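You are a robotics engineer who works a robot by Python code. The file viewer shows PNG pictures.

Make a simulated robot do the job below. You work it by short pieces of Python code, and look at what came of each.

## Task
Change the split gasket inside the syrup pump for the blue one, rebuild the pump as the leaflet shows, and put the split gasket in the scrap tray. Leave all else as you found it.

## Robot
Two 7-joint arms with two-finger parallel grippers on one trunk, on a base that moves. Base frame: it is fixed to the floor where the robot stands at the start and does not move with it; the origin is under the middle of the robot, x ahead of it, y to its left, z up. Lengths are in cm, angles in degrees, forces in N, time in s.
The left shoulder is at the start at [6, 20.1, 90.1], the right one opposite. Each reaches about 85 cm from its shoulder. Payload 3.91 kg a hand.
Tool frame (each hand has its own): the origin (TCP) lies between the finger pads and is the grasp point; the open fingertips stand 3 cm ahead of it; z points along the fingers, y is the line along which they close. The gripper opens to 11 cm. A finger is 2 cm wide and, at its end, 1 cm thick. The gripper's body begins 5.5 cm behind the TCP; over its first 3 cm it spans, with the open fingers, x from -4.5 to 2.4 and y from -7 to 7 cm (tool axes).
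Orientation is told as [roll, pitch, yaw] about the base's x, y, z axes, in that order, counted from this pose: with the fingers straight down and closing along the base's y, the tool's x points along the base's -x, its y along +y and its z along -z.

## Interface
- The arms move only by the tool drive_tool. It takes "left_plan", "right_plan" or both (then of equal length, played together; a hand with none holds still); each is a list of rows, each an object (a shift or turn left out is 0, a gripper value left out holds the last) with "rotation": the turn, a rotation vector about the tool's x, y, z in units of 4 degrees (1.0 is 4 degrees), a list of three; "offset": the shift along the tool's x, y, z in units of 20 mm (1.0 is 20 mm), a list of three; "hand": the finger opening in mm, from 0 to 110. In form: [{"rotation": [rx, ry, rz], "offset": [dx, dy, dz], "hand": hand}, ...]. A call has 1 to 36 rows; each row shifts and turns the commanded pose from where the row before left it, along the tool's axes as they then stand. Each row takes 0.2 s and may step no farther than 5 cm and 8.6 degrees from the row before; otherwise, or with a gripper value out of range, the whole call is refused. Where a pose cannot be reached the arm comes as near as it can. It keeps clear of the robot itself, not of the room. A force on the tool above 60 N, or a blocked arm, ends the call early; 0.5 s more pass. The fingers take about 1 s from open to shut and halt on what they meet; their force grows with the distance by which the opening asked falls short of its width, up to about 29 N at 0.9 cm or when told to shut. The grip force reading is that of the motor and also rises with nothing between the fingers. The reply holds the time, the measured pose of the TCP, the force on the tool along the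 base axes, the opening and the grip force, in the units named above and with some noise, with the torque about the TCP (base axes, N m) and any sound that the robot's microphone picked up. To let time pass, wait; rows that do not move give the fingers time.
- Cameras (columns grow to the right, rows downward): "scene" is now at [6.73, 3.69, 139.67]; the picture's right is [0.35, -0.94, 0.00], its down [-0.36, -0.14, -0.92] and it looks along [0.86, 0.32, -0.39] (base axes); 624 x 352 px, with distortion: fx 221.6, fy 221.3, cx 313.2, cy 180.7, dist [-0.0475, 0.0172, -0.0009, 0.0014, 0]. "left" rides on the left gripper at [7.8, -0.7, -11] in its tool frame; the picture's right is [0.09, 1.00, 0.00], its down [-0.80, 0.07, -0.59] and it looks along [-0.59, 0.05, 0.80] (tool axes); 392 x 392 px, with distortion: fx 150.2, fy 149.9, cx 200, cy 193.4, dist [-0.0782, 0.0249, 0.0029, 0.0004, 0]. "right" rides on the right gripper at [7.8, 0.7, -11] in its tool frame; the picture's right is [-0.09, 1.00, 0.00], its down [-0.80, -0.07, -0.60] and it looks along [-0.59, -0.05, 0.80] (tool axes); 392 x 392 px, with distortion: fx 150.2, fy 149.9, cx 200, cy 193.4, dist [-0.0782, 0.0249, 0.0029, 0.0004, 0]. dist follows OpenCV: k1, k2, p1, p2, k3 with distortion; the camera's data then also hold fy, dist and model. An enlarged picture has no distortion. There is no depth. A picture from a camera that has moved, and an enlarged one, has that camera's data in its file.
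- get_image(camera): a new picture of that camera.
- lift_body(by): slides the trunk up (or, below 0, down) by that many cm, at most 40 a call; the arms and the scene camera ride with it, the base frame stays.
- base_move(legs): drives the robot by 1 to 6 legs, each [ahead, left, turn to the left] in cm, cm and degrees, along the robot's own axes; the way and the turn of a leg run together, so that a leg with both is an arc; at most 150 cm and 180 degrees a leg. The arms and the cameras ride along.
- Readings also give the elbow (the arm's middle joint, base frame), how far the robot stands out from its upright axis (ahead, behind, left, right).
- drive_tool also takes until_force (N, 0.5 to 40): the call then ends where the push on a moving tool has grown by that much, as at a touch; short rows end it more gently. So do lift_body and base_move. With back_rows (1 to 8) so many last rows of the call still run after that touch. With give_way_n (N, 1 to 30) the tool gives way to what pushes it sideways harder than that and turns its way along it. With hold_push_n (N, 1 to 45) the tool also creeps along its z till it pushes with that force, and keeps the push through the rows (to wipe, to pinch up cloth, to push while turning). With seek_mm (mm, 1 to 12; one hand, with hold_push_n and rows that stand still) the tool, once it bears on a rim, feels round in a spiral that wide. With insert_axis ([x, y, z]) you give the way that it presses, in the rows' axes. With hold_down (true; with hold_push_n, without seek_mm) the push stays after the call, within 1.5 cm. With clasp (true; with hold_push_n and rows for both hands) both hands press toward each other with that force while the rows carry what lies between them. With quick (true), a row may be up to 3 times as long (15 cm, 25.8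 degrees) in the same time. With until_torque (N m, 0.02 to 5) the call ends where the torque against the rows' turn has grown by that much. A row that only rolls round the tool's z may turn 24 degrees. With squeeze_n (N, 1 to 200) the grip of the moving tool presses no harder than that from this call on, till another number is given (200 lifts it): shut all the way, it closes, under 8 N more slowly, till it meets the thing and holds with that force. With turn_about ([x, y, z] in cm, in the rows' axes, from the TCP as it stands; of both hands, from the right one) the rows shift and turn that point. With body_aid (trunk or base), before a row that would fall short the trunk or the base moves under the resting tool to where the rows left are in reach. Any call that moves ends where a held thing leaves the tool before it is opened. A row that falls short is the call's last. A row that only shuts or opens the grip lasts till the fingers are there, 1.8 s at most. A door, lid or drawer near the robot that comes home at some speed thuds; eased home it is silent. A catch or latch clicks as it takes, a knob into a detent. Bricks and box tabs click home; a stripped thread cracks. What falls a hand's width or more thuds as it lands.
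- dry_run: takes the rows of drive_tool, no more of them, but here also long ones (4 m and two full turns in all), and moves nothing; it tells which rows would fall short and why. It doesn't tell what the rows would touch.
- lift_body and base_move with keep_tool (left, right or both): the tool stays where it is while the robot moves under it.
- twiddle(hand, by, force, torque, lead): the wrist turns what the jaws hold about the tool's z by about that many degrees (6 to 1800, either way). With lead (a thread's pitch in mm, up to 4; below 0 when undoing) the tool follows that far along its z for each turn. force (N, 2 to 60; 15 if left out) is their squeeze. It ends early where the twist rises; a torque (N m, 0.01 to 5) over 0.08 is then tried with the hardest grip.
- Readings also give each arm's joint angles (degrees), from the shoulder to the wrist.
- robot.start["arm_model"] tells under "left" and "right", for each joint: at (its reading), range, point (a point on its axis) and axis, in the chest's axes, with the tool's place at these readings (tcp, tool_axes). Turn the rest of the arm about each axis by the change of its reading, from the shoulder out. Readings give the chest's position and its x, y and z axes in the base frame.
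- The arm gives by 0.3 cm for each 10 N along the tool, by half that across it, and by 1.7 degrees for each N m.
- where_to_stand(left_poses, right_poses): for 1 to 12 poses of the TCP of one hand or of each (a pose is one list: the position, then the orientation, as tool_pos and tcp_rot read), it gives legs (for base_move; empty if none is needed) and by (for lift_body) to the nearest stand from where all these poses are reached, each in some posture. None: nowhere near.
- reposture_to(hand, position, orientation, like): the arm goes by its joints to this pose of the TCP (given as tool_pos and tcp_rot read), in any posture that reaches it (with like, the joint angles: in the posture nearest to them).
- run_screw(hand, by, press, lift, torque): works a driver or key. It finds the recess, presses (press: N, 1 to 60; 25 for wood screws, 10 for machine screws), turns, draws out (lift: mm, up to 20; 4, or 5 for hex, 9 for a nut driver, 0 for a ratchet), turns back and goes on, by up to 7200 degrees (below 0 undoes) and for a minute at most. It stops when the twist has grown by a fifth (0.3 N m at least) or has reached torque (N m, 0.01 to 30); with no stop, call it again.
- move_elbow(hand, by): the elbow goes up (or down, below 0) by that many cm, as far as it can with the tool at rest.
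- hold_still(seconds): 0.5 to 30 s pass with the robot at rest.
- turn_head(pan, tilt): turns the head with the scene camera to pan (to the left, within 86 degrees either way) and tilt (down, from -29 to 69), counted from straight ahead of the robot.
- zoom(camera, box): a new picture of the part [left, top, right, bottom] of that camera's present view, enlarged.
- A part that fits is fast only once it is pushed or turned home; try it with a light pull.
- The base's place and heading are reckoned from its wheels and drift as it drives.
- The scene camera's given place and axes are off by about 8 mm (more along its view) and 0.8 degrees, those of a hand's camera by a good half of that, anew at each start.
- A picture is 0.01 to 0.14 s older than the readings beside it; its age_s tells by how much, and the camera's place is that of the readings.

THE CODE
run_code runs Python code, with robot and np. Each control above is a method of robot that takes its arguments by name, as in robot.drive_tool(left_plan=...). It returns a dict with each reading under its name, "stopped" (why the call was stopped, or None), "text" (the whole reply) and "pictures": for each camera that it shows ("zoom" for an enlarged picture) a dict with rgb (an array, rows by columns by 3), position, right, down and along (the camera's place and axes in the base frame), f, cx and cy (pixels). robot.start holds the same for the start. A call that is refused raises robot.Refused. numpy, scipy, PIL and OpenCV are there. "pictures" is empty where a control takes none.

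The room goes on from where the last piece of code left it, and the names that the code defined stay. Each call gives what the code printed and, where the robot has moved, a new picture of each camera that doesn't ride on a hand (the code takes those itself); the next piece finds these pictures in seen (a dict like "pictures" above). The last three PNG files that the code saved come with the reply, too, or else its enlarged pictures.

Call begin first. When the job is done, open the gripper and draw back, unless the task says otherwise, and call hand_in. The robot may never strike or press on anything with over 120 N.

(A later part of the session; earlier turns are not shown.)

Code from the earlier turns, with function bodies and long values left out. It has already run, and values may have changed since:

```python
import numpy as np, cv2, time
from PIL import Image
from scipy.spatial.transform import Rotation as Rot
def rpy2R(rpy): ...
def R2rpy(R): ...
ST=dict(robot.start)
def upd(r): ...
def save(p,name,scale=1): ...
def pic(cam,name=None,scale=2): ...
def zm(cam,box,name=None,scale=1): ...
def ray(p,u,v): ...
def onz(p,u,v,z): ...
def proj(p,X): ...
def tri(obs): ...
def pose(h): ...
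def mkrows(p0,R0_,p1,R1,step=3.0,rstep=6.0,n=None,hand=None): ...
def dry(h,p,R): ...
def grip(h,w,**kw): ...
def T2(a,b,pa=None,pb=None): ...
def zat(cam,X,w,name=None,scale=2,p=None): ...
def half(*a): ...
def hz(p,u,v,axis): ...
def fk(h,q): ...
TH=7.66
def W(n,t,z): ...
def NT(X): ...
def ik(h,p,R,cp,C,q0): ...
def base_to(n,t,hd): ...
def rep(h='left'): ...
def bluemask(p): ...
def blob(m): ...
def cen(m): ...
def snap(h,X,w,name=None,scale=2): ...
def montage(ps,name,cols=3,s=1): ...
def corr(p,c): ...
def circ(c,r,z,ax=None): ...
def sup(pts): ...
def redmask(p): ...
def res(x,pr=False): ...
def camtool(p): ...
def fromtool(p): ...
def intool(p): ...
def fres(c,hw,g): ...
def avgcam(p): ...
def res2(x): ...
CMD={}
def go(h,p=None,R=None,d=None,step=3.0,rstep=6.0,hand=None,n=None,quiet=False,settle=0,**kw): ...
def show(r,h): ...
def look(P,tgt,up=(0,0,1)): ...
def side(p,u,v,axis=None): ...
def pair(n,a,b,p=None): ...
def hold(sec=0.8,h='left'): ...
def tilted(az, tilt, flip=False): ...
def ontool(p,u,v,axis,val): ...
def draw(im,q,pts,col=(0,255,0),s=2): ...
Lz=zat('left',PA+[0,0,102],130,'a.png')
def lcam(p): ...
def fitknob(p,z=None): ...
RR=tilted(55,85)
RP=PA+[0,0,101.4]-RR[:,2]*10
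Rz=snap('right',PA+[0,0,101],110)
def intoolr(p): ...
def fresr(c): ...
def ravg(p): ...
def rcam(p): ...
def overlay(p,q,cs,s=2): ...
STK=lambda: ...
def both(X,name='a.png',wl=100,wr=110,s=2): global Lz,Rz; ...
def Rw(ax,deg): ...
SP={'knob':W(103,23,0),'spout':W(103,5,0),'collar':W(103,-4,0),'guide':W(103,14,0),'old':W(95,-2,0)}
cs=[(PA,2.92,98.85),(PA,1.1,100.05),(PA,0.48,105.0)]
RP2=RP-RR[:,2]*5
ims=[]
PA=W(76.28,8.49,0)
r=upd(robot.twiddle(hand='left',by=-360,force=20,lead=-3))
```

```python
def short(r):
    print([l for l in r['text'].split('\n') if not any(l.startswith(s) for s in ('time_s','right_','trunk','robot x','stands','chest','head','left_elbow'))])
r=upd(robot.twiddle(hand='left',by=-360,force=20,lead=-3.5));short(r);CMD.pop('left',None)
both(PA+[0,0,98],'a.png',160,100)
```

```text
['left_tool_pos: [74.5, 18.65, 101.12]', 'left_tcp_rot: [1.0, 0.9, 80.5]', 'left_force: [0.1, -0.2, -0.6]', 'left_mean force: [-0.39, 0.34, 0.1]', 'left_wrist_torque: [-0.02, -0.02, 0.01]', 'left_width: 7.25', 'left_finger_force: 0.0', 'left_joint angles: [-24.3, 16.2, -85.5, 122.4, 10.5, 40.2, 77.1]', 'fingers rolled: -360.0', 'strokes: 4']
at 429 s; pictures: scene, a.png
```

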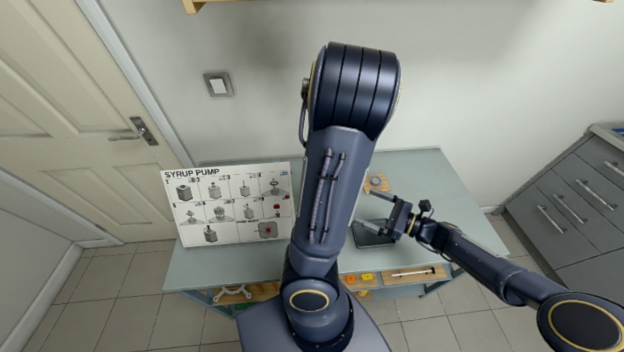

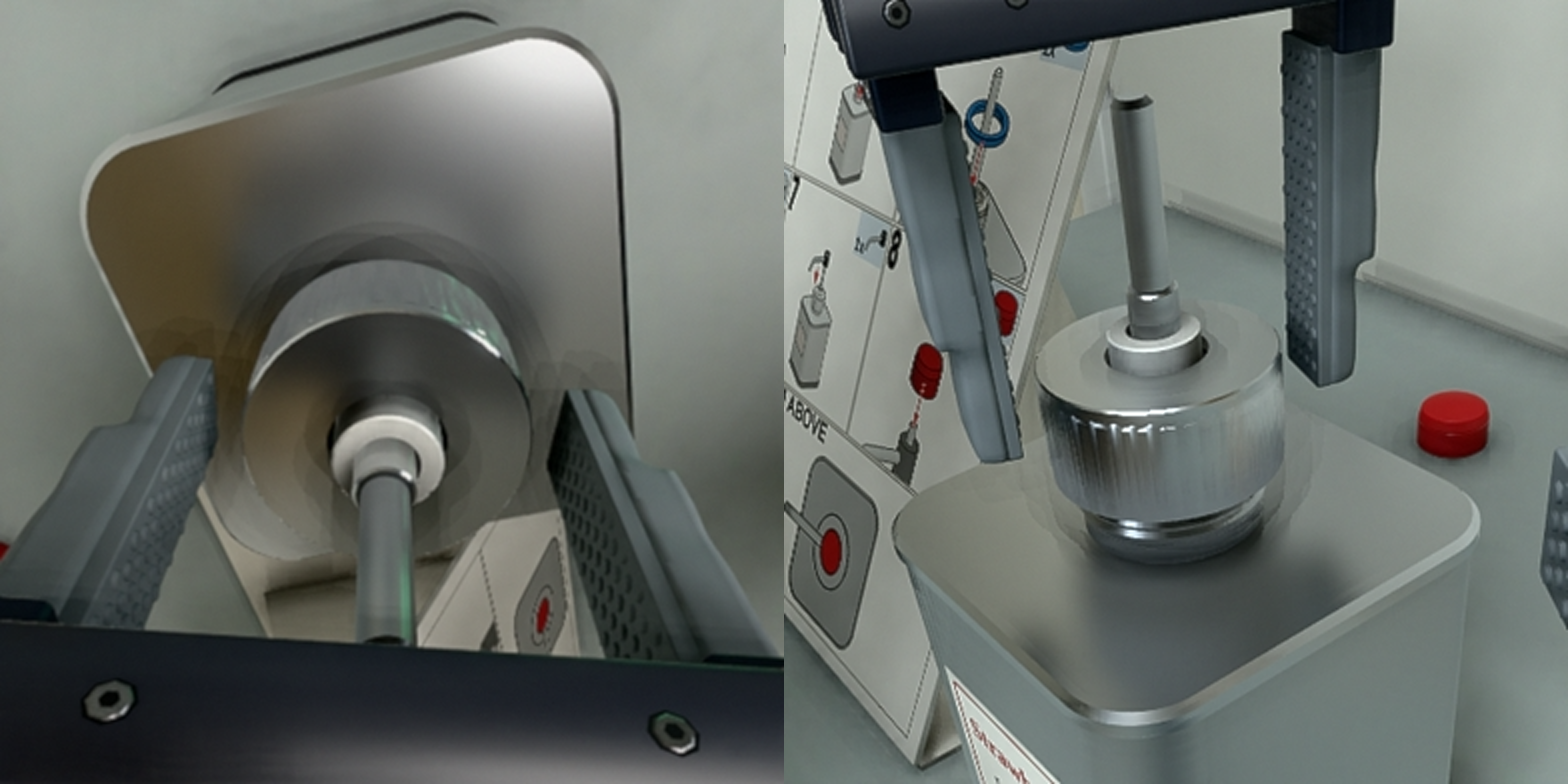

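```python
go('left',PA+[0,0,101.05],[0,0,60],settle=2)
r=upd(robot.twiddle(hand='left',by=-360,force=20,lead=-3));short(r);CMD.pop('left',None)
both(PA+[0,0,98],'a.png',160,100)
```

```text
left nt [ 76.38   8.3  101.03] rot [-0.2, -0.1, 60.0] F(ntz) [-0.1 -0.2  0. ] T [0.01, -0.01, 0.04] w 7.25 gf 0.0 | stop: None
['left_tool_pos: [74.49, 18.46, 101.76]', 'left_tcp_rot: [0.0, 0.2, -160.0]', 'left_force: [0.4, 0.9, -0.6]', 'left_wrist_torque: [0.0, 0.01, 0.01]', 'left_width: 5.79', 'left_finger_force: 17.0', 'left_joint angles: [-22.5, 47.2, -104.6, 122.8, 51.4, 57.9, 159.5]', 'fingers rolled: -320.0', 'strokes: 3', 'stopped: it has come off its thread and is still held']
at 451 s; pictures: scene, a.png
```

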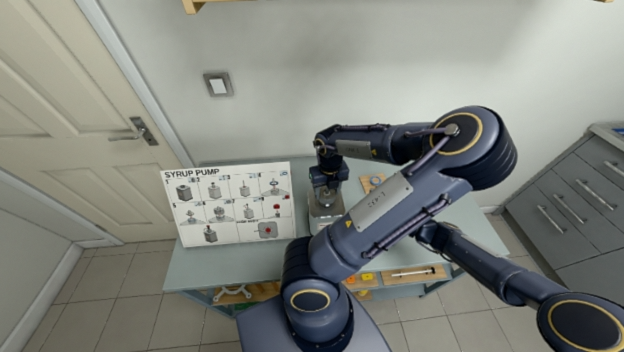

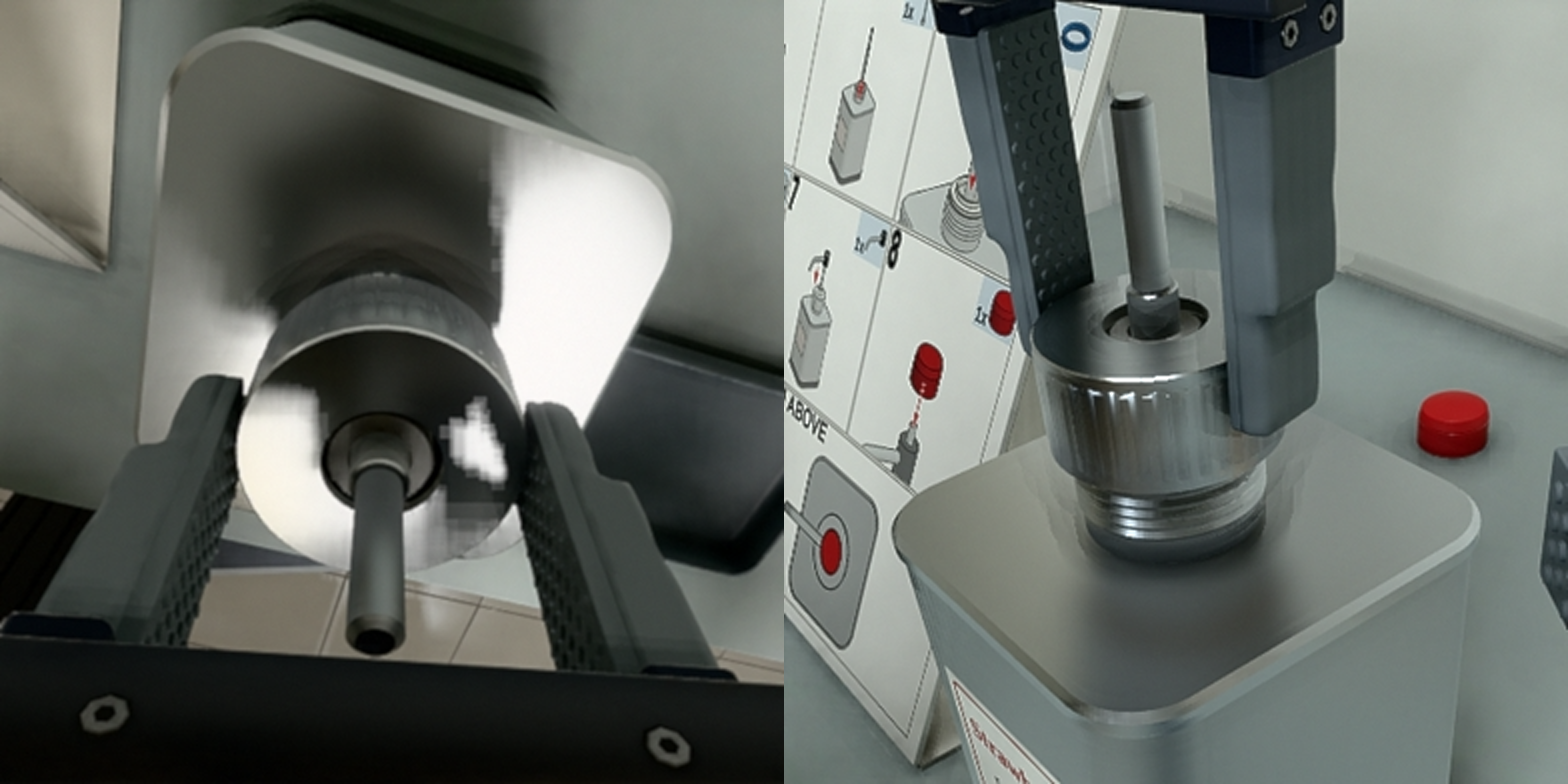

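```python
G_collar=pose('left')
go('left',PA+[0,0,104.5],[0,0,200],step=0.3,until_force=5)
a=zat('right',PA+[0,0,99],100)
go('left',PA+[0,0,112.5],[0,0,200],step=0.8,until_force=5)
go('left',R=[0,0,100]);go('left',R=[0,0,TH]);rep()
b=zat('right',PA+[0,0,99],66);b['tool']=pose('right');Rz=b
montage([a,b],'a.png',2,2)
```

```text
left nt [ 76.31   8.53 104.55] rot [0.0, 0.1, -159.9] F(ntz) [ 0.1 -0.4  0. ] T [0.02, -0.02, 0.03] w 5.76 gf 28.4 | stop: None
left nt [ 76.17   8.64 112.45] rot [0.0, 0.1, -159.9] F(ntz) [-0.3  0.6 -1. ] T [0.0, -0.04, -0.04] w 5.76 gf 28.2 | stop: None
left nt [ 76.23   8.6  112.57] rot [-0.1, -0.1, 100.1] F(ntz) [-0.5  0.1 -0.4] T [-0.02, -0.01, 0.01] w 5.76 gf 28.2 | stop: None
left nt [ 76.3    8.47 112.54] rot [0.1, 0.0, 8.0] F(ntz) [-0.2  0.1 -0.9] T [0.03, 0.02, 0.01] w 5.76 gf 28.4 | stop: None
[ 76.3    8.47 112.54] [0.1, 0.0, 8.0] [-74.3, 18.7, -132.9, 113.7, 3.4, 61.9, 11.3] elb [ 48.86  13.79 147.67] chest [ 26.19  14.78 114.15]
at 465 s; pictures: scene, a.png
```

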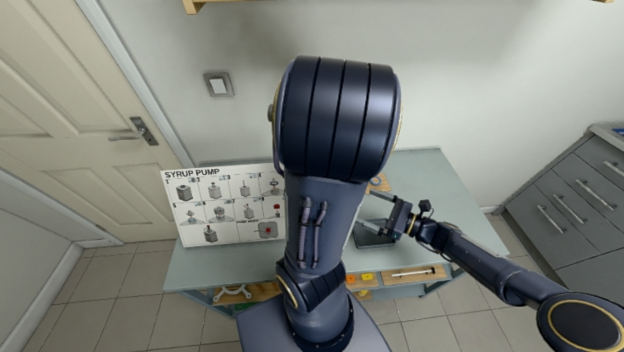

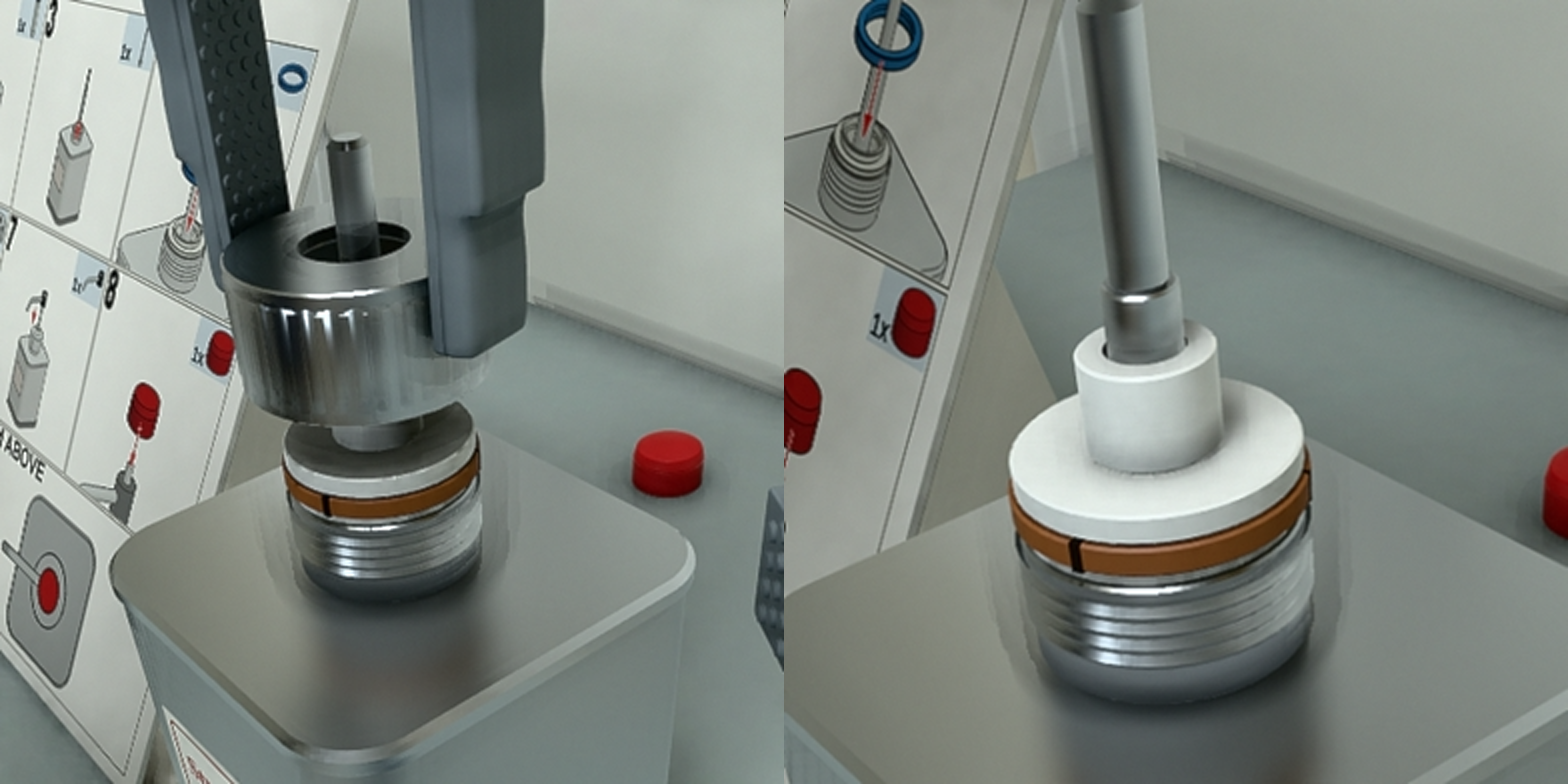

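```python
p0,R_=CMD['left']
rows=mkrows(p0,R_,SP['collar']+[0,0,113],rpy2R([0,0,TH]),3)+mkrows(SP['collar']+[0,0,113],rpy2R([0,0,TH]),SP['collar']+[0,0,84],rpy2R([0,0,TH]),3)
print(robot.dry_run(left_plan=rows)['text'])
RZG=Rz
def pairq(n,a,b,q):
    A=side(q,*a);B=side(q,*b);print(n,'dia %.2f mid %.2f z %.2f'%(B[0]-A[0],(A[0]+B[0])/2,(A[1]+B[1])/2))
q=rcam(Rz)
ims=overlay(Rz,q,[(PA,1.1,100.05),(PA,2.3,98.45),(PA,2.3,98.1),(PA,2.38,97.5)],3);Image.fromarray(ims).save('a.png')
```

```text
every row is in reach
at 465 s; pictures: scene, a.png
```

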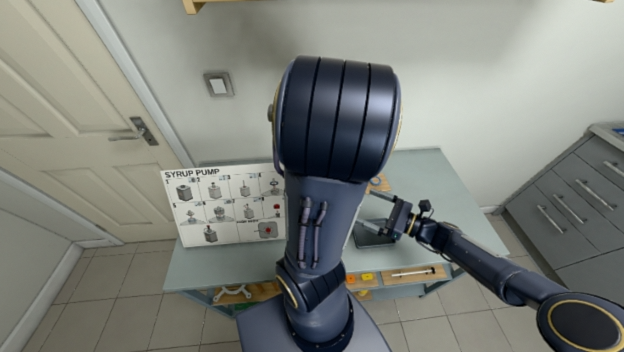

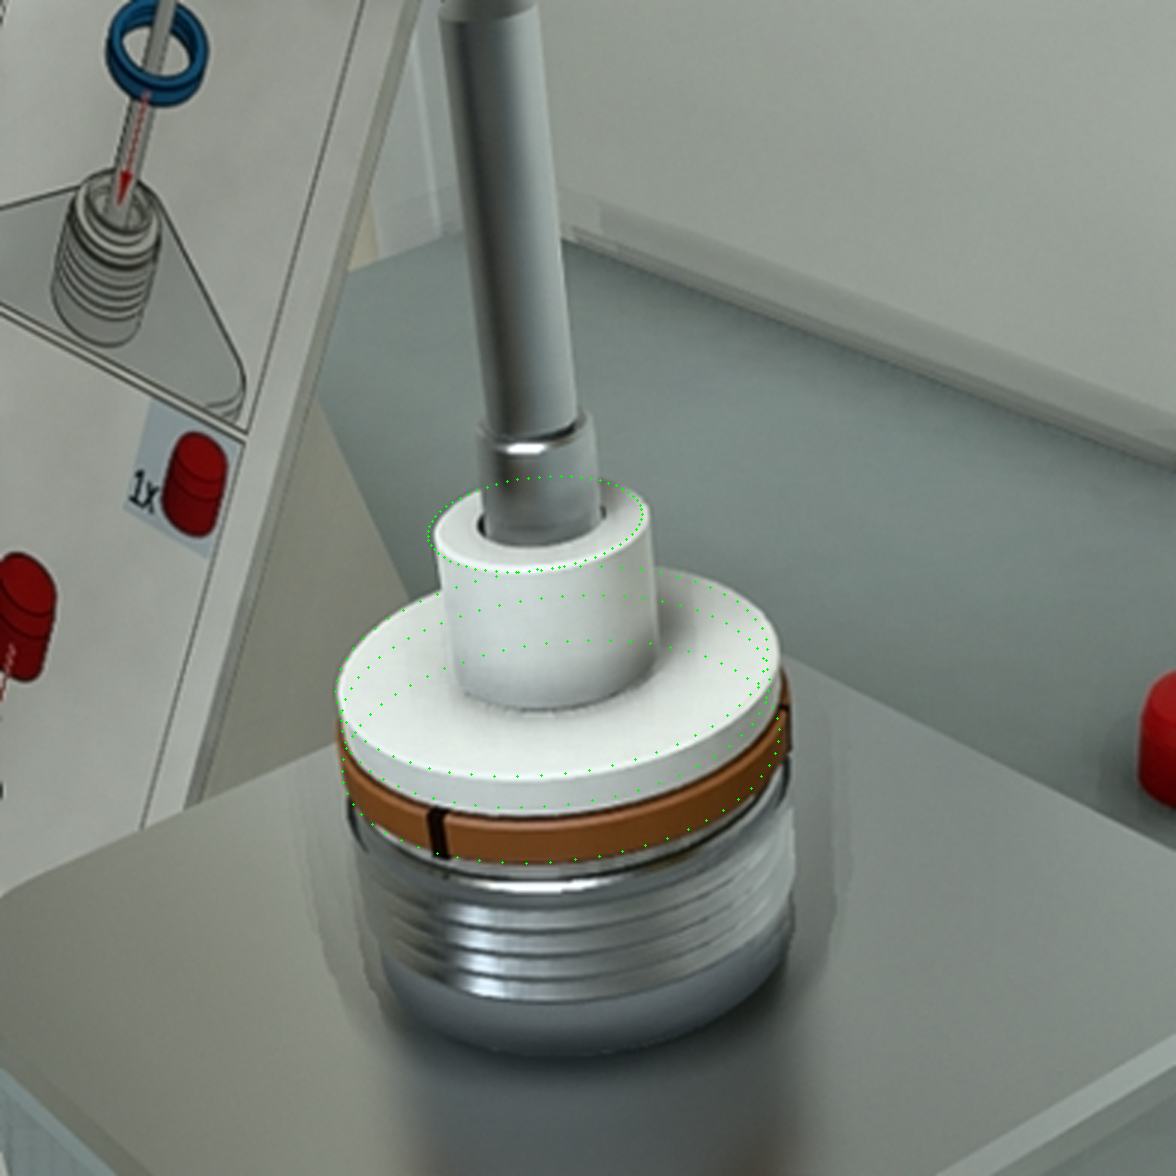

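```python
C=np.array(ST['chest axes']).T;cp=np.array(ST['chest position'])
go('left',W(80,3,118),[0,0,TH]);rep()
qa=np.array(ST['left_joint angles']);qb,e,pts=ik('left',W(82,2,118),rpy2R([0,0,TH]),cp,C,np.array([25,0,-12,97,-16,71,33.]));print(np.round(qb),e)
for s_ in np.linspace(0,1,7):
    p,R,pts=fk('left',qa+(qb-qa)*s_);print(NT(C@p+cp),np.round(R2rpy(C@R)),NT(C@pts[3]+cp),NT(C@pts[5]+cp))
```

```text
left nt [ 80.2    3.16 117.89] rot [0.2, 0.0, 8.3] F(ntz) [ 0.8 -0.3 -1.4] T [0.02, 0.01, 0.01] w 5.76 gf 28.7 | stop: None
[ 80.2    3.16 117.89] [0.2, 0.0, 8.3] [-67.9, 12.8, -115.9, 97.2, -2.2, 73.5, 24.0] elb [ 52.45  15.17 147.65] chest [ 26.22  14.77 114.15]
[ 24.  -1. -11.  93. -17.  76.  37.] 0.0001338327974343428
[ 80.05   3.19 118.14] [ 0. -0.  8.] [ 52.57  15.05 147.49] [ 80.04   3.16 138.64]
[ 80.29   2.56 116.3 ] [2. 3. 7.] [ 54.76  14.82 147.05] [ 81.2    1.81 136.77]
[ 80.54   2.17 115.09] [3. 4. 7.] [ 56.61  15.34 146.58] [ 82.11   1.17 135.5 ]
[ 80.85   1.96 114.66] [2. 5. 7.] [ 57.91  16.41 146.18] [ 82.71   1.08 135.06]
[ 81.23   1.9  115.06] [1. 5. 7.] [ 58.54  17.77 145.91] [ 82.94   1.34 135.48]
[ 81.65   1.94 116.23] [1. 3. 7.] [ 58.48  19.13 145.83] [ 82.72   1.72 136.7 ]
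[ 82.   2. 118.] [-0. -0.  8.] [ 57.8   20.24 145.94] [ 82.     1.99 138.5 ]
at 466 s; pictures: scene
```

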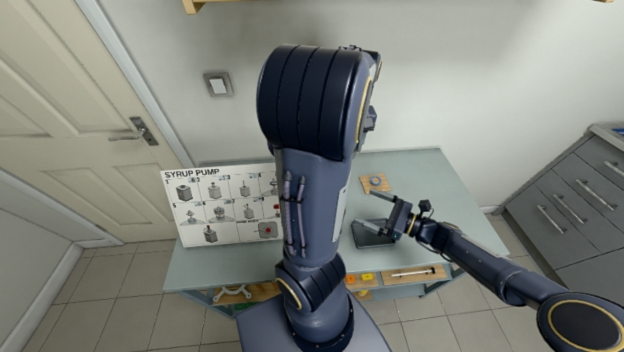

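```python
r=upd(robot.reposture_to(hand='left',position=[float(v) for v in W(82,2,118)],orientation=[0,0,TH],like=[float(v) for v in qb]));CMD.pop('left',None);rep()
go('left',SP['collar']+[0,0,108],[0,0,TH])
go('left',SP['collar']+[0,0,85.6],[0,0,TH],step=2,settle=2);rep()
a=zat('left',SP['collar']+[0,0,82],150)
go('left',d=[0,0,-2.0],step=0.12,until_force=2.5);hold()
C_put=pose('left')
b=zat('left',SP['collar']+[0,0,82],150);montage([a,b],'a.png',2,1.5)
```

```text
Traceback (most recent call last):
  File "code60", line 1, in <module>
    r=upd(robot.reposture_to(hand='left',position=[float(v) for v in W(82,2,118)],orientation=[0,0,TH],like=[float(v) for v in qb]));CMD.pop('left',None);rep()
          ~~~~~~~~~~~~~~~~~~^^^^^^^^^^^^^^^^^^^^^^^^^^^^^^^^^^^^^^^^^^^^^^^^^^^^^^^^^^^^^^^^^^^^^^^^^^^^^^^^^^^^^^^^^^^^^^^^^^^^^^^
Refused: it found no way there; nothing moved
at 466 s; pictures: scene
```

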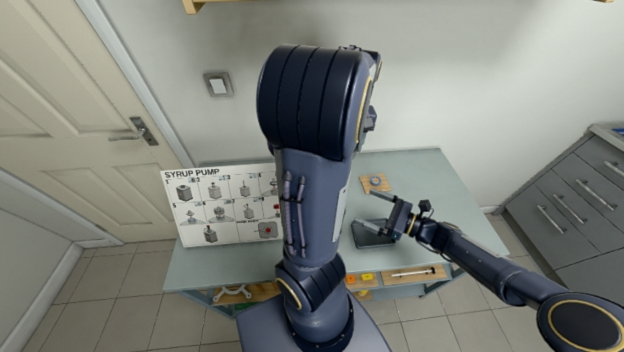

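```python
for P in [(86,3,116),(92,1,113),(98,-2,110),(103,-4,106)]:
    go('left',W(*P),[0,0,TH],quiet=True);rep()
print(NT(ST['right_elbow']))
```

```text
[ 86.01   2.9  115.96] [-0.1, -0.2, 7.7] [-75.6, -12.9, -104.4, 88.2, -30.3, 78.9, 43.3] elb [ 63.24  24.14 142.4 ] chest [ 26.22  14.79 114.17]
[ 92.05   0.92 112.93] [-0.1, -0.2, 7.7] [-92.5, -27.2, -112.9, 76.8, -43.4, 83.5, 47.2] elb [ 70.49  23.89 137.32] chest [ 26.24  14.79 114.17]
[ 97.77  -1.93 109.95] [-0.1, -0.1, 7.7] [-105.7, -39.2, -119.0, 60.7, -52.1, 87.8, 45.2] elb [ 75.53  20.48 131.74] chest [ 26.24  14.71 114.19]
[102.87  -3.84 105.86] [-0.2, -0.1, 7.6] [-114.1, -50.3, -120.6, 43.6, -59.8, 90.9, 39.5] elb [ 78.42  16.53 126.47] chest [ 26.35  14.75 113.84]
[ 31.49 -19.88 124.99]
at 471 s; pictures: scene
```

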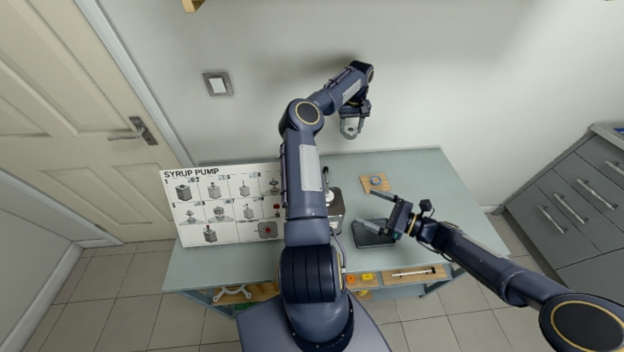

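```python
go('left',W(80,2,120),[0,0,TH],quiet=True);rep()
C=np.array(ST['chest axes']).T;cp=np.array(ST['chest position'])
def simpath(qa,qb,h='left'):
    o=[]
    for s_ in np.linspace(0,1,11):
        p,R,pts=fk(h,qa+(qb-qa)*s_);o.append(np.r_[NT(C@p+cp),NT(C@pts[3]+cp),NT(C@pts[5]+cp)])
    o=np.array(o);return o.min(0),o.max(0)
qa=np.array(ST['left_joint angles'])
for P,lk in [((76,2,120),[10,-15,-15,100,-20,75,35]),((80,2,120),[-20,0,-55,95,-16,75,35]),((74,8,121),[2,-14,-34,113,-26,68,41])]:
    qb,e,pts=ik('left',W(*P),rpy2R([0,0,TH]),cp,C,np.array(lk,float));print(P,np.round(qb),round(e,2),*simpath(qa,qb))
```

```text
[ 79.94   1.92 120.02] [-0.1, 0.1, 7.7] [-49.3, -14.3, -66.4, 93.8, -32.3, 86.1, 53.6] elb [ 61.34  27.26 142.82] chest [ 26.12  14.79 114.01]
(76, 2, 120) [ 11.  -9. -14. 100. -21.  80.  47.] 0.0 [ 76.     1.99 119.97  55.11  24.59 142.58  76.     1.99 140.47] [ 79.83   2.54 121.04  61.35  27.23 145.7   79.84   2.96 141.53]
(80, 2, 120) [-21.  -6. -49.  93. -23.  82.  44.] 0.0 [ 79.82   1.99 119.97  57.92  23.56 142.58  79.66   1.99 140.47] [ 80.     2.21 120.48  61.35  27.05 145.12  80.     2.31 140.97]
(74, 8, 121) [  1. -21. -22. 106. -26.  86.  47.] 0.0 [ 74.     1.99 119.94  52.93  27.05 142.58  74.     2.   140.44] [ 79.83   8.   121.    61.35  30.9  143.8   79.84   7.99 141.5 ]
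at 473 s; pictures: scene
```

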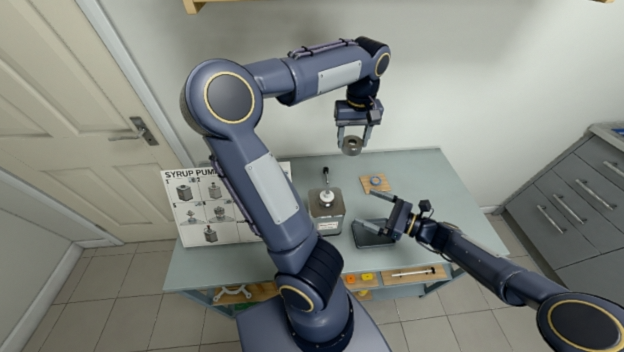

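```python
go('left',W(71,8,120),[0,0,TH],quiet=True,step=1.5);rep()
for P in [(74,0,116),(82,-4,114),(92,-4,112),(103,-4,106)]:
    go('left',W(*P),[0,0,TH],quiet=True,step=1.5);rep()
```

```text
[ 71.16   7.96 120.17] [0.1, 0.1, 7.7] [-34.0, -33.1, -34.8, 111.3, -38.4, 96.6, 69.5] elb [ 59.86  37.15 137.25] chest [ 26.11  14.8  114.02]
[ 74.05   0.12 116.08] [0.0, 0.1, 7.7] [-43.8, -15.1, -55.5, 107.4, -32.7, 78.8, 64.7] elb [ 60.65  27.83 142.61] chest [ 26.1   14.77 114.02]
[ 81.9   -4.11 114.14] [0.0, 0.1, 7.7] [-27.3, 17.1, -70.9, 92.0, 1.3, 68.7, 28.9] elb [ 56.51  10.27 146.26] chest [ 26.25  14.82 114.18]
[ 91.94  -4.05 111.99] [0.0, 0.1, 7.7] [1.6, 30.6, -59.8, 72.7, 15.1, 73.8, 14.3] elb [ 62.82   3.6  141.24] chest [ 26.27  14.82 114.18]
[103.08  -3.92 105.95] [0.0, 0.1, 7.7] [28.5, 48.6, -50.0, 42.1, 25.8, 82.2, 10.1] elb [ 72.44   2.01 131.21] chest [ 26.31  14.82 114.1 ]
at 483 s; pictures: scene
```

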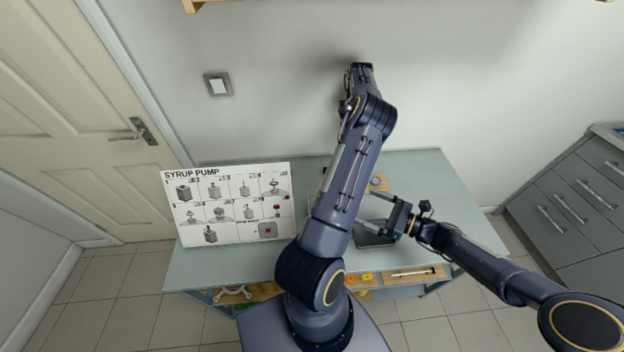

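```python
go('left',SP['collar']+[0,0,95],[0,0,TH],step=2,quiet=True);rep()
go('left',SP['collar']+[0,0,85.6],[0,0,TH],step=1.5,settle=2);rep()
a=zat('left',SP['collar']+[0,0,82],150)
go('left',d=[0,0,-2.0],step=0.12,until_force=2.5);hold()
C_put=pose('left')
b=zat('left',SP['collar']+[0,0,82],150)
if C_put[0][2]<84.7:
    grip('left',74);go('left',d=[0,0,7],step=1.5)
c=zat('left',SP['collar']+[0,0,82],150);montage([a,b,c],'a.png',3,1.3)
```

```text
[103.05  -3.97  94.95] [0.1, 0.1, 7.7] [30.4, 56.6, -48.6, 48.3, 29.8, 69.3, 7.5] elb [ 7.392e+01 -9.000e-02  1.268e+02] chest [ 26.31  14.81 114.09]
left nt [102.92  -4.04  85.6 ] rot [0.0, 0.1, 7.7] F(ntz) [ 0.  -1.3 -0.8] T [-0.02, 0.0, 0.02] w 5.76 gf 28.4 | stop: None
[102.92  -4.04  85.6 ] [0.0, 0.1, 7.7] [34.7, 65.4, -44.8, 46.6, 31.7, 61.2, 7.1] elb [ 75.21  -0.51 121.39] chest [ 26.32  14.8  114.09]
left nt [102.83  -3.91  84.44] rot [0.1, 0.1, 7.7] F(ntz) [-0.   0.5 -1.5] T [0.01, 0.03, 0.0] w 5.76 gf 28.5 | stop: stopped in row 13 (left hand): the force on the tool changed by as much as was asked; the commanded pose now lies on the row's line, as far along as the tool got
left nt [102.84  -3.9   84.46] rot [0.1, 0.1, 7.7] F(ntz) [-0.3  0.  -0.6] T [-0.01, -0.03, -0.03] w 5.76 gf 28.3 | stop: None
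left nt [102.91  -4.    84.43] rot [0.1, 0.2, 7.7] F(ntz) [-0.3 -0.5  0.1] T [0.0, -0.02, 0.01] w 7.37 gf 0.1 | stop: None
left nt [102.96  -3.97  91.3 ] rot [0.1, 0.2, 7.7] F(ntz) [0.7 0.1 0.1] T [-0.01, 0.01, 0.02] w 7.37 gf 0.0 | stop: None
at 493 s; pictures: scene, a.png
```

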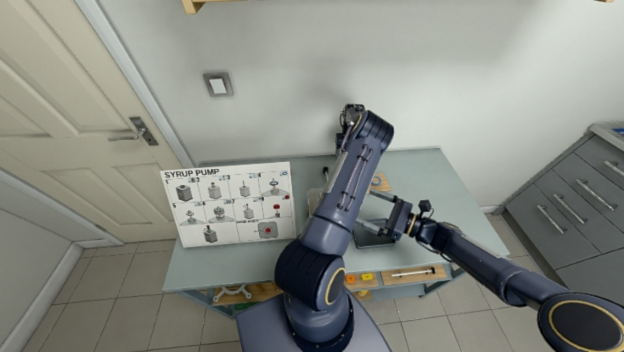

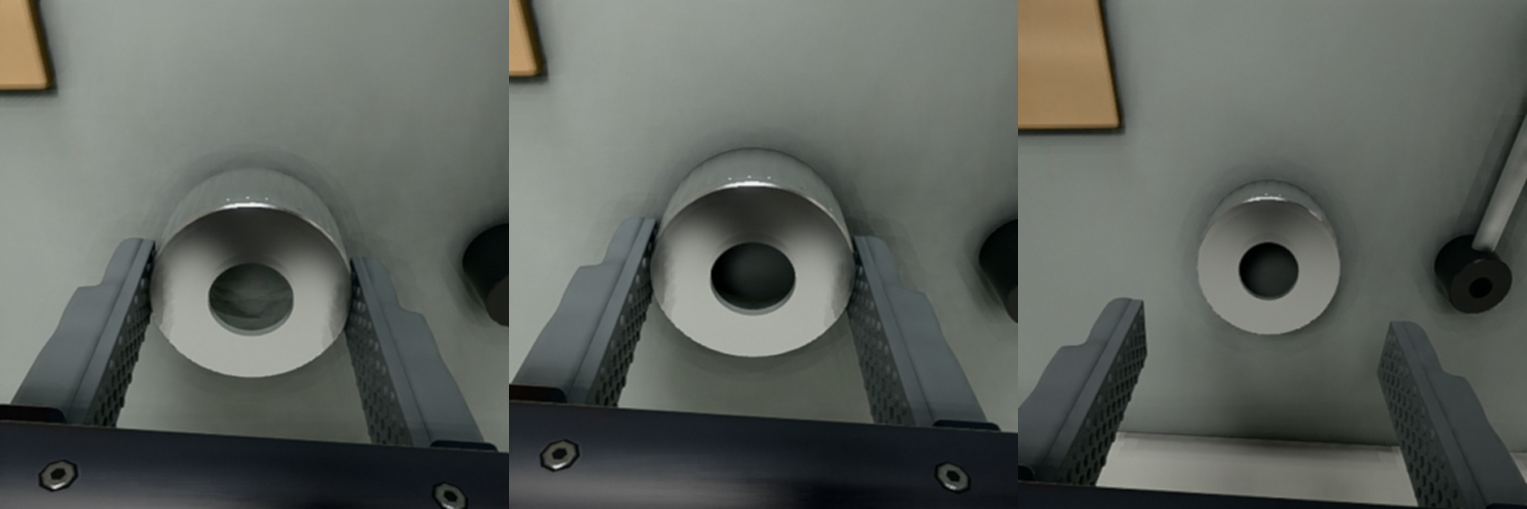

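```python
def topump(z=112,hand=None):
    p0=CMD['left'][0] if 'left' in CMD else pose('left')[0]
    go('left',np.r_[p0[:2],0]+W(-3,0,113),[0,0,TH],quiet=True)
    go('left',W(84,4,113),[0,0,TH],quiet=True,hand=hand)
    go('left',PA+[0,0,z],[0,0,TH],settle=2,step=2);rep()
topump(110,40)
both(PA+[0,0,99],'a.png',80,66)
cs=[(PA,1.1,100.05),(PA,2.35,98.45),(PA,0.48,105.0)]
Image.fromarray(np.hstack([overlay(Lz,lcam(Lz),cs),overlay(Rz,rcam(Rz),cs)])).save('a.png')
go('left',PA+[0,0,101.75],[0,0,TH],step=0.8,until_force=4);hold()
both(PA+[0,0,99],'b.png',100,66)
```

```text
left nt [ 76.2    8.64 109.83] rot [-0.1, 0.3, 7.7] F(ntz) [-0.1  0.   0. ] T [0.01, -0.03, -0.02] w 3.97 gf 0.0 | stop: None
[ 76.2    8.64 109.83] [-0.1, 0.3, 7.7] [-22.3, -18.5, -54.9, 116.5, -34.8, 66.7, 49.5] elb [ 57.6   30.78 143.07] chest [ 26.19  14.88 114.17]
left nt [ 76.47   8.27 101.58] rot [0.0, -0.3, 7.8] F(ntz) [-0.2  0.3  0.1] T [0.01, -0.01, 0.01] w 3.97 gf 0.0 | stop: None
left nt [ 76.45   8.26 101.6 ] rot [-0.1, -0.3, 7.7] F(ntz) [-0.1  0.7 -0.4] T [-0.01, 0.03, -0.01] w 3.97 gf 0.0 | stop: None
at 504 s; pictures: scene, a.png, b.png
```

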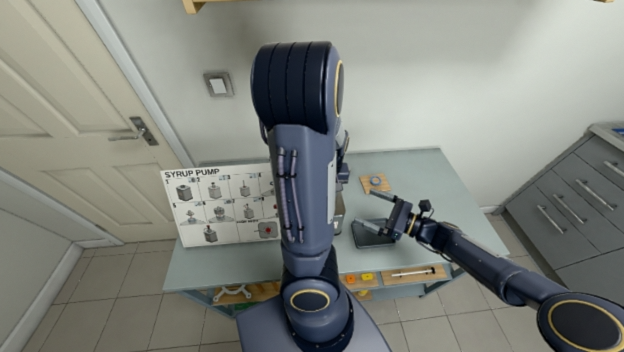

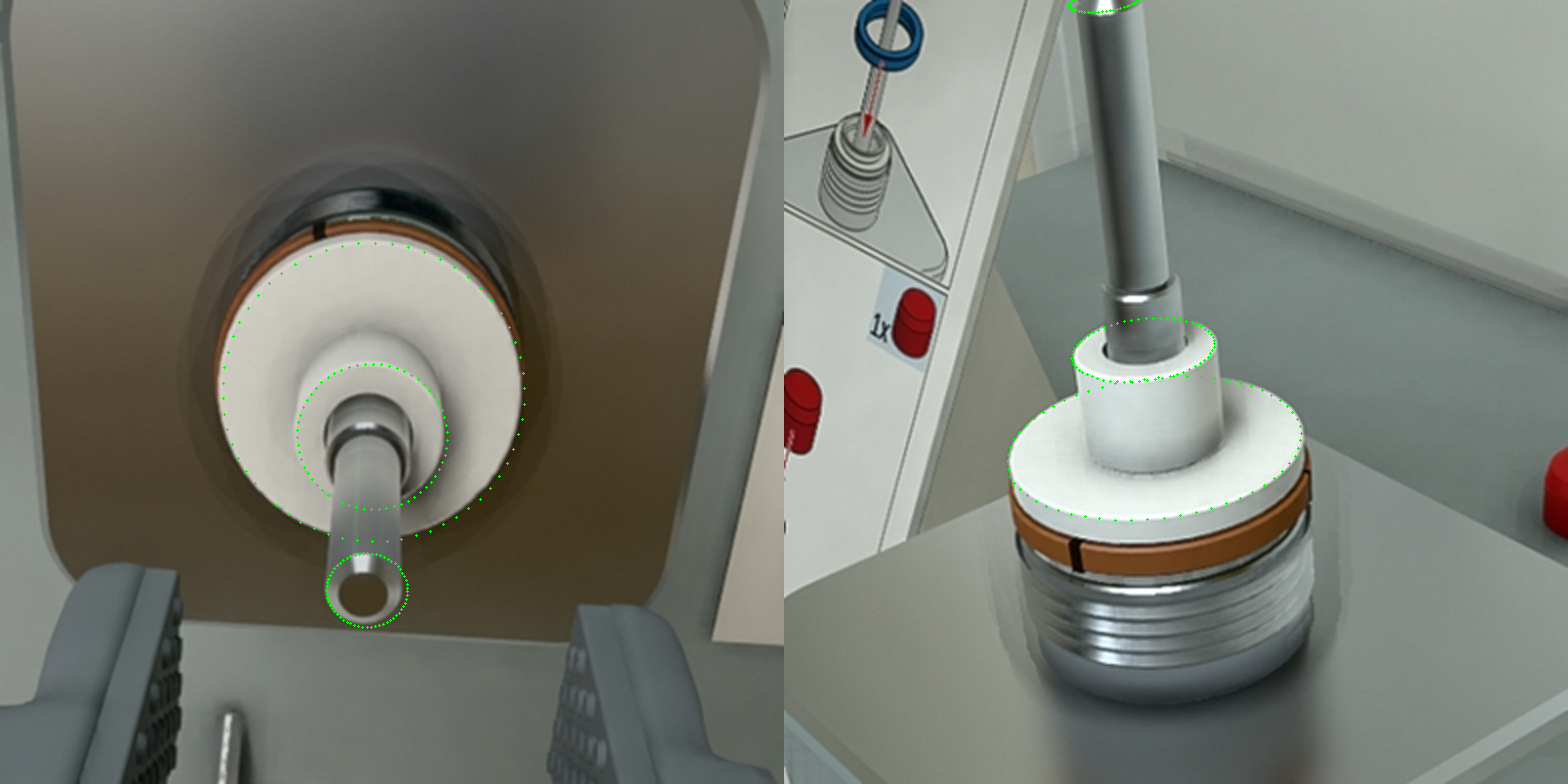

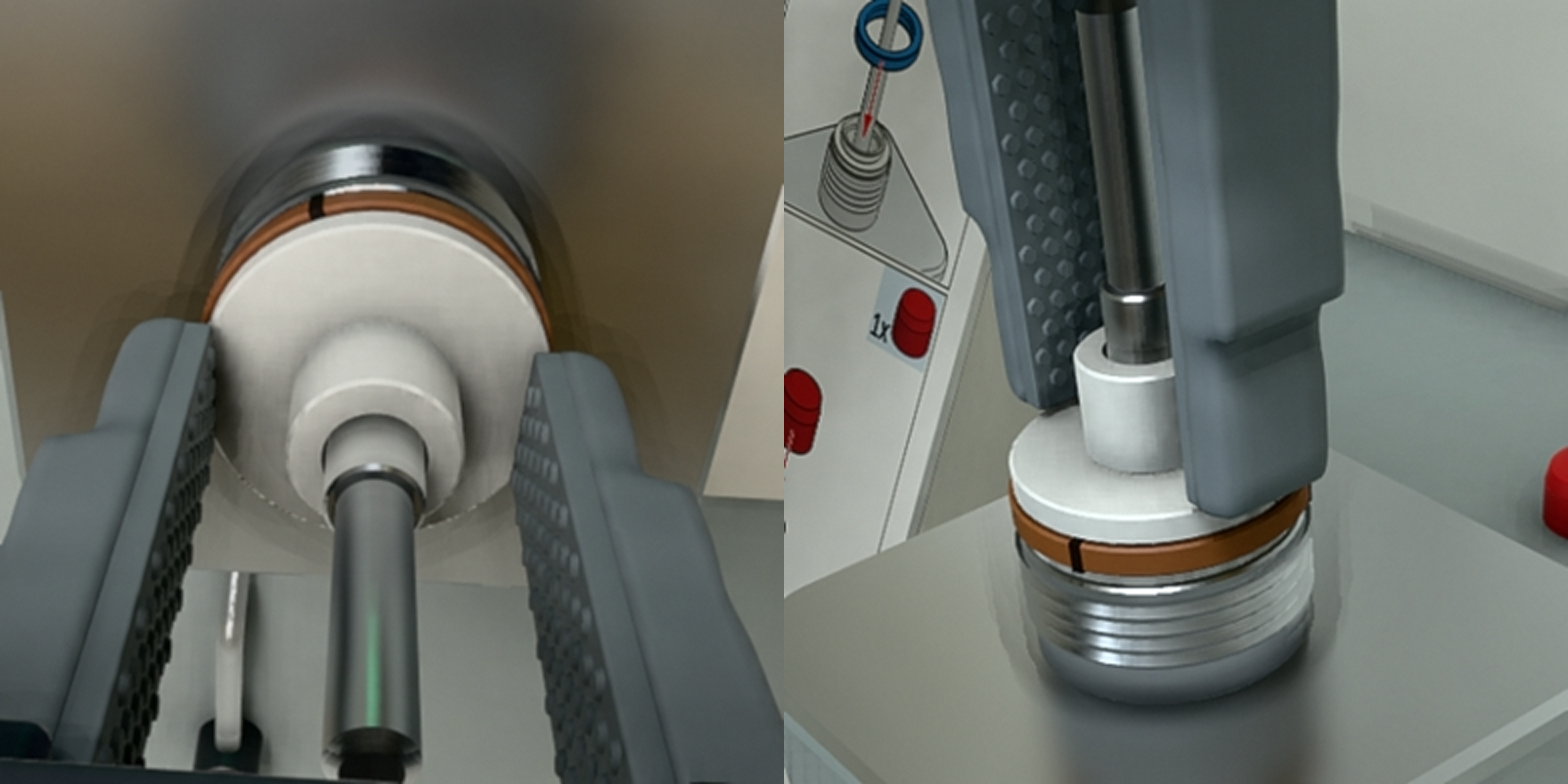

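```python
def fine(p,R,h='left',it=3,tol=0.08,quiet=False):
    R=np.array(R,float)
    if R.shape==(3,): R=rpy2R(R)
    for i in range(it):
        pm,Rm=pose(h);e=np.array(p,float)-pm;rv=Rot.from_matrix(R@Rm.T).as_rotvec()
        if np.abs(e).max()<tol and np.degrees(np.abs(rv)).max()<0.2: break
        go(h,d=e*0.8,R=Rot.from_rotvec(rv*0.8).as_matrix()@CMD[h][1],n=1,settle=1,quiet=True)
    if not quiet: show(ST,h)
fine(PA+[0,0,101.7],[0,0,TH])
grip('left',0,squeeze_n=14);hold()
G_guide=pose('left')
both(PA+[0,0,99],'a.png',100,66);GU_ref=Lz
go('left',d=[0,0,1.5],step=0.15,until_force=4);hold()
both(PA+[0,0,99],'b.png',100,66)
```

```text
left nt [ 76.24   8.5  101.67] rot [0.3, 0.1, 7.8] F(ntz) [-0.1  0.5  0.3] T [0.03, -0.01, 0.0] w 3.97 gf 0.1 | stop: None
left nt [ 76.23   8.47 101.69] rot [0.3, 0.0, 7.7] F(ntz) [ 0.5 -0.5  0.5] T [-0.04, -0.01, 0.01] w 2.13 gf 13.2 | stop: None
left nt [ 76.22   8.48 101.69] rot [0.3, 0.0, 7.7] F(ntz) [ 0.9 -0.8  1.1] T [-0.02, -0.01, -0.03] w 2.12 gf 13.0 | stop: None
left nt [ 76.31   8.48 103.34] rot [0.3, 0.0, 7.7] F(ntz) [-0.1 -0.1  0.3] T [-0.02, 0.0, 0.0] w 2.12 gf 13.1 | stop: None
left nt [ 76.3    8.48 103.33] rot [0.4, 0.0, 7.7] F(ntz) [ 0.5 -0.1  0.1] T [0.0, -0.02, 0.02] w 2.12 gf 13.0 | stop: None
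at 511 s; pictures: scene, a.png, b.png
```

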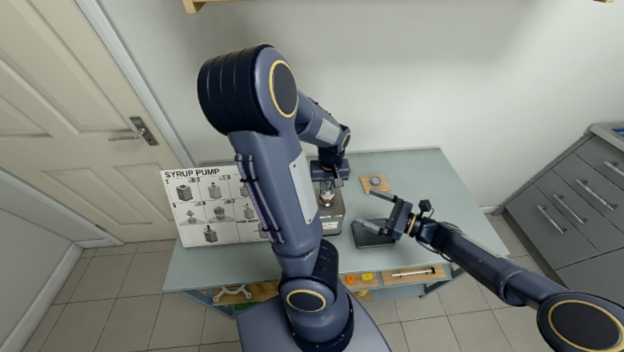

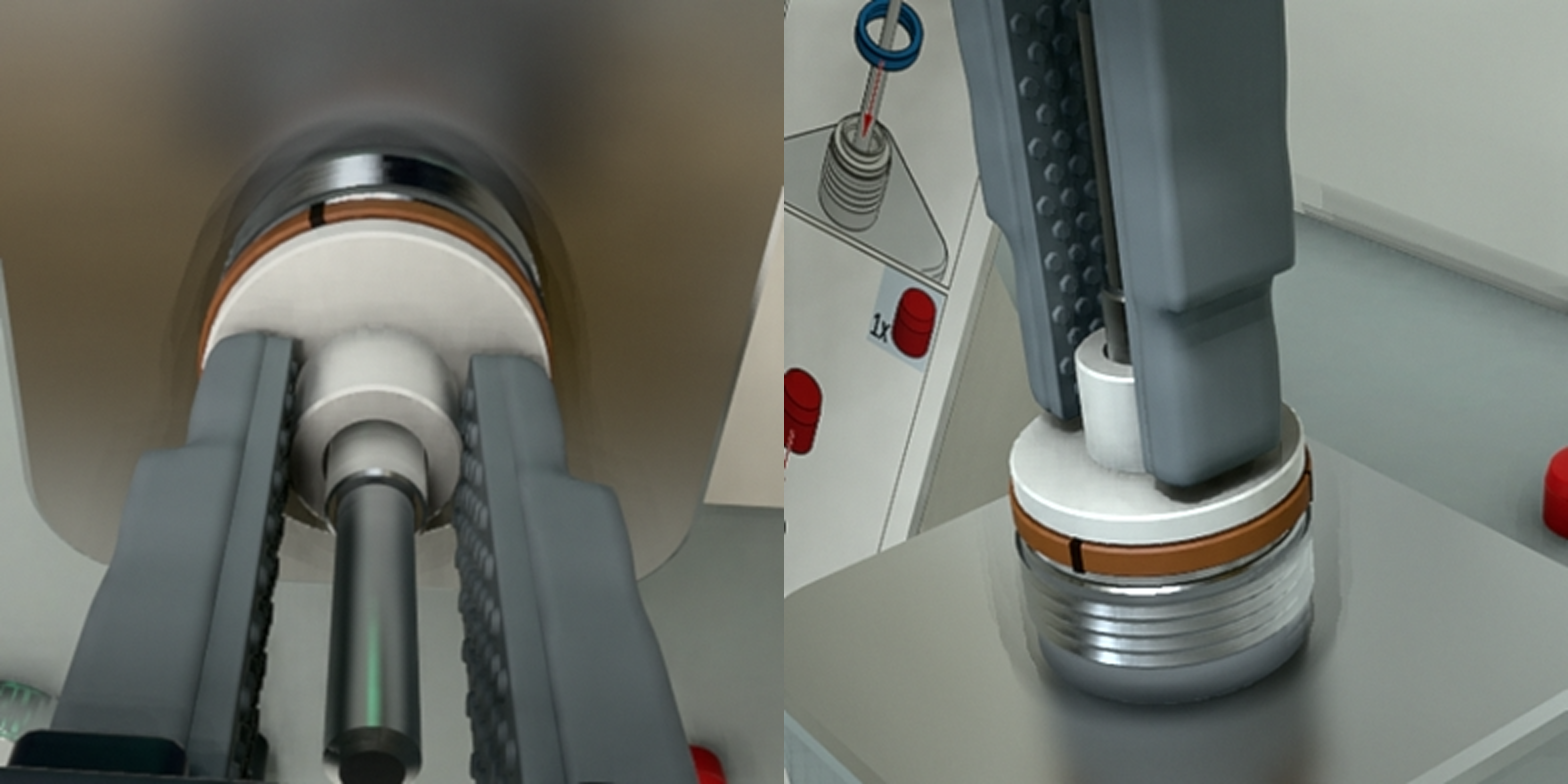

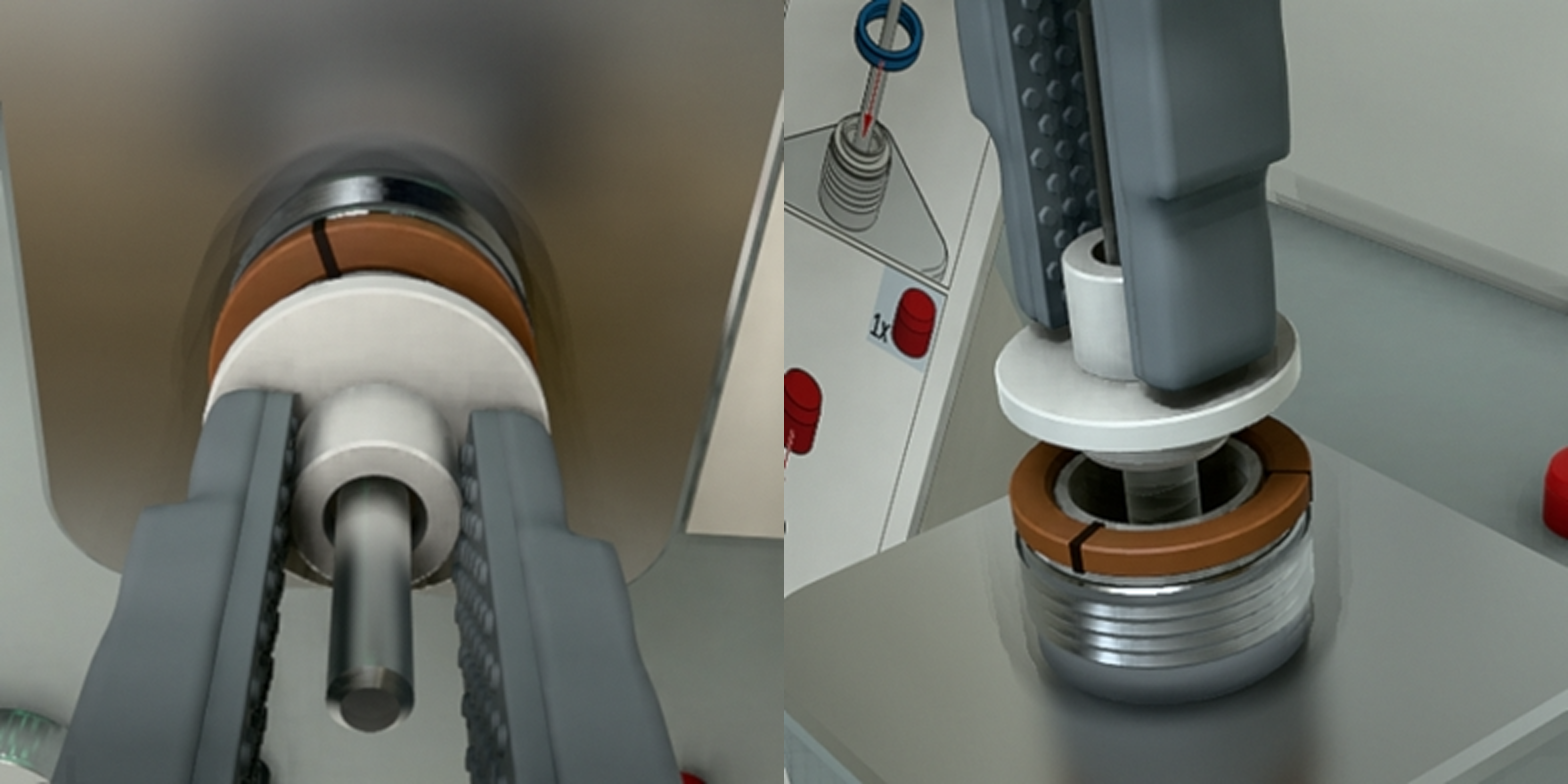

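```python
go('left',d=[0,0,4],step=0.4,until_force=4)
a=zat('right',PA+[0,0,101.5],80)
go('left',d=[0,0,4.5],step=0.5,until_force=4)
b=zat('right',PA+[0,0,107.5],66);b['tool']=pose('right');GU_side=b;GU_pose=pose('left')
c=zat('right',PA+[0,0,99],66);c['tool']=pose('right');OLD_side=c
montage([a,b,c],'a.png',3,1.4)
```

```text
left nt [ 76.31   8.57 107.34] rot [0.4, 0.0, 7.7] F(ntz) [ 0.1  0.3 -0.2] T [0.0, -0.02, 0.0] w 2.12 gf 13.4 | stop: None
left nt [ 76.34   8.46 111.87] rot [0.4, 0.0, 7.7] F(ntz) [0.4 0.1 0.4] T [-0.03, 0.02, 0.02] w 2.12 gf 13.4 | stop: None
at 516 s; pictures: scene, a.png
```

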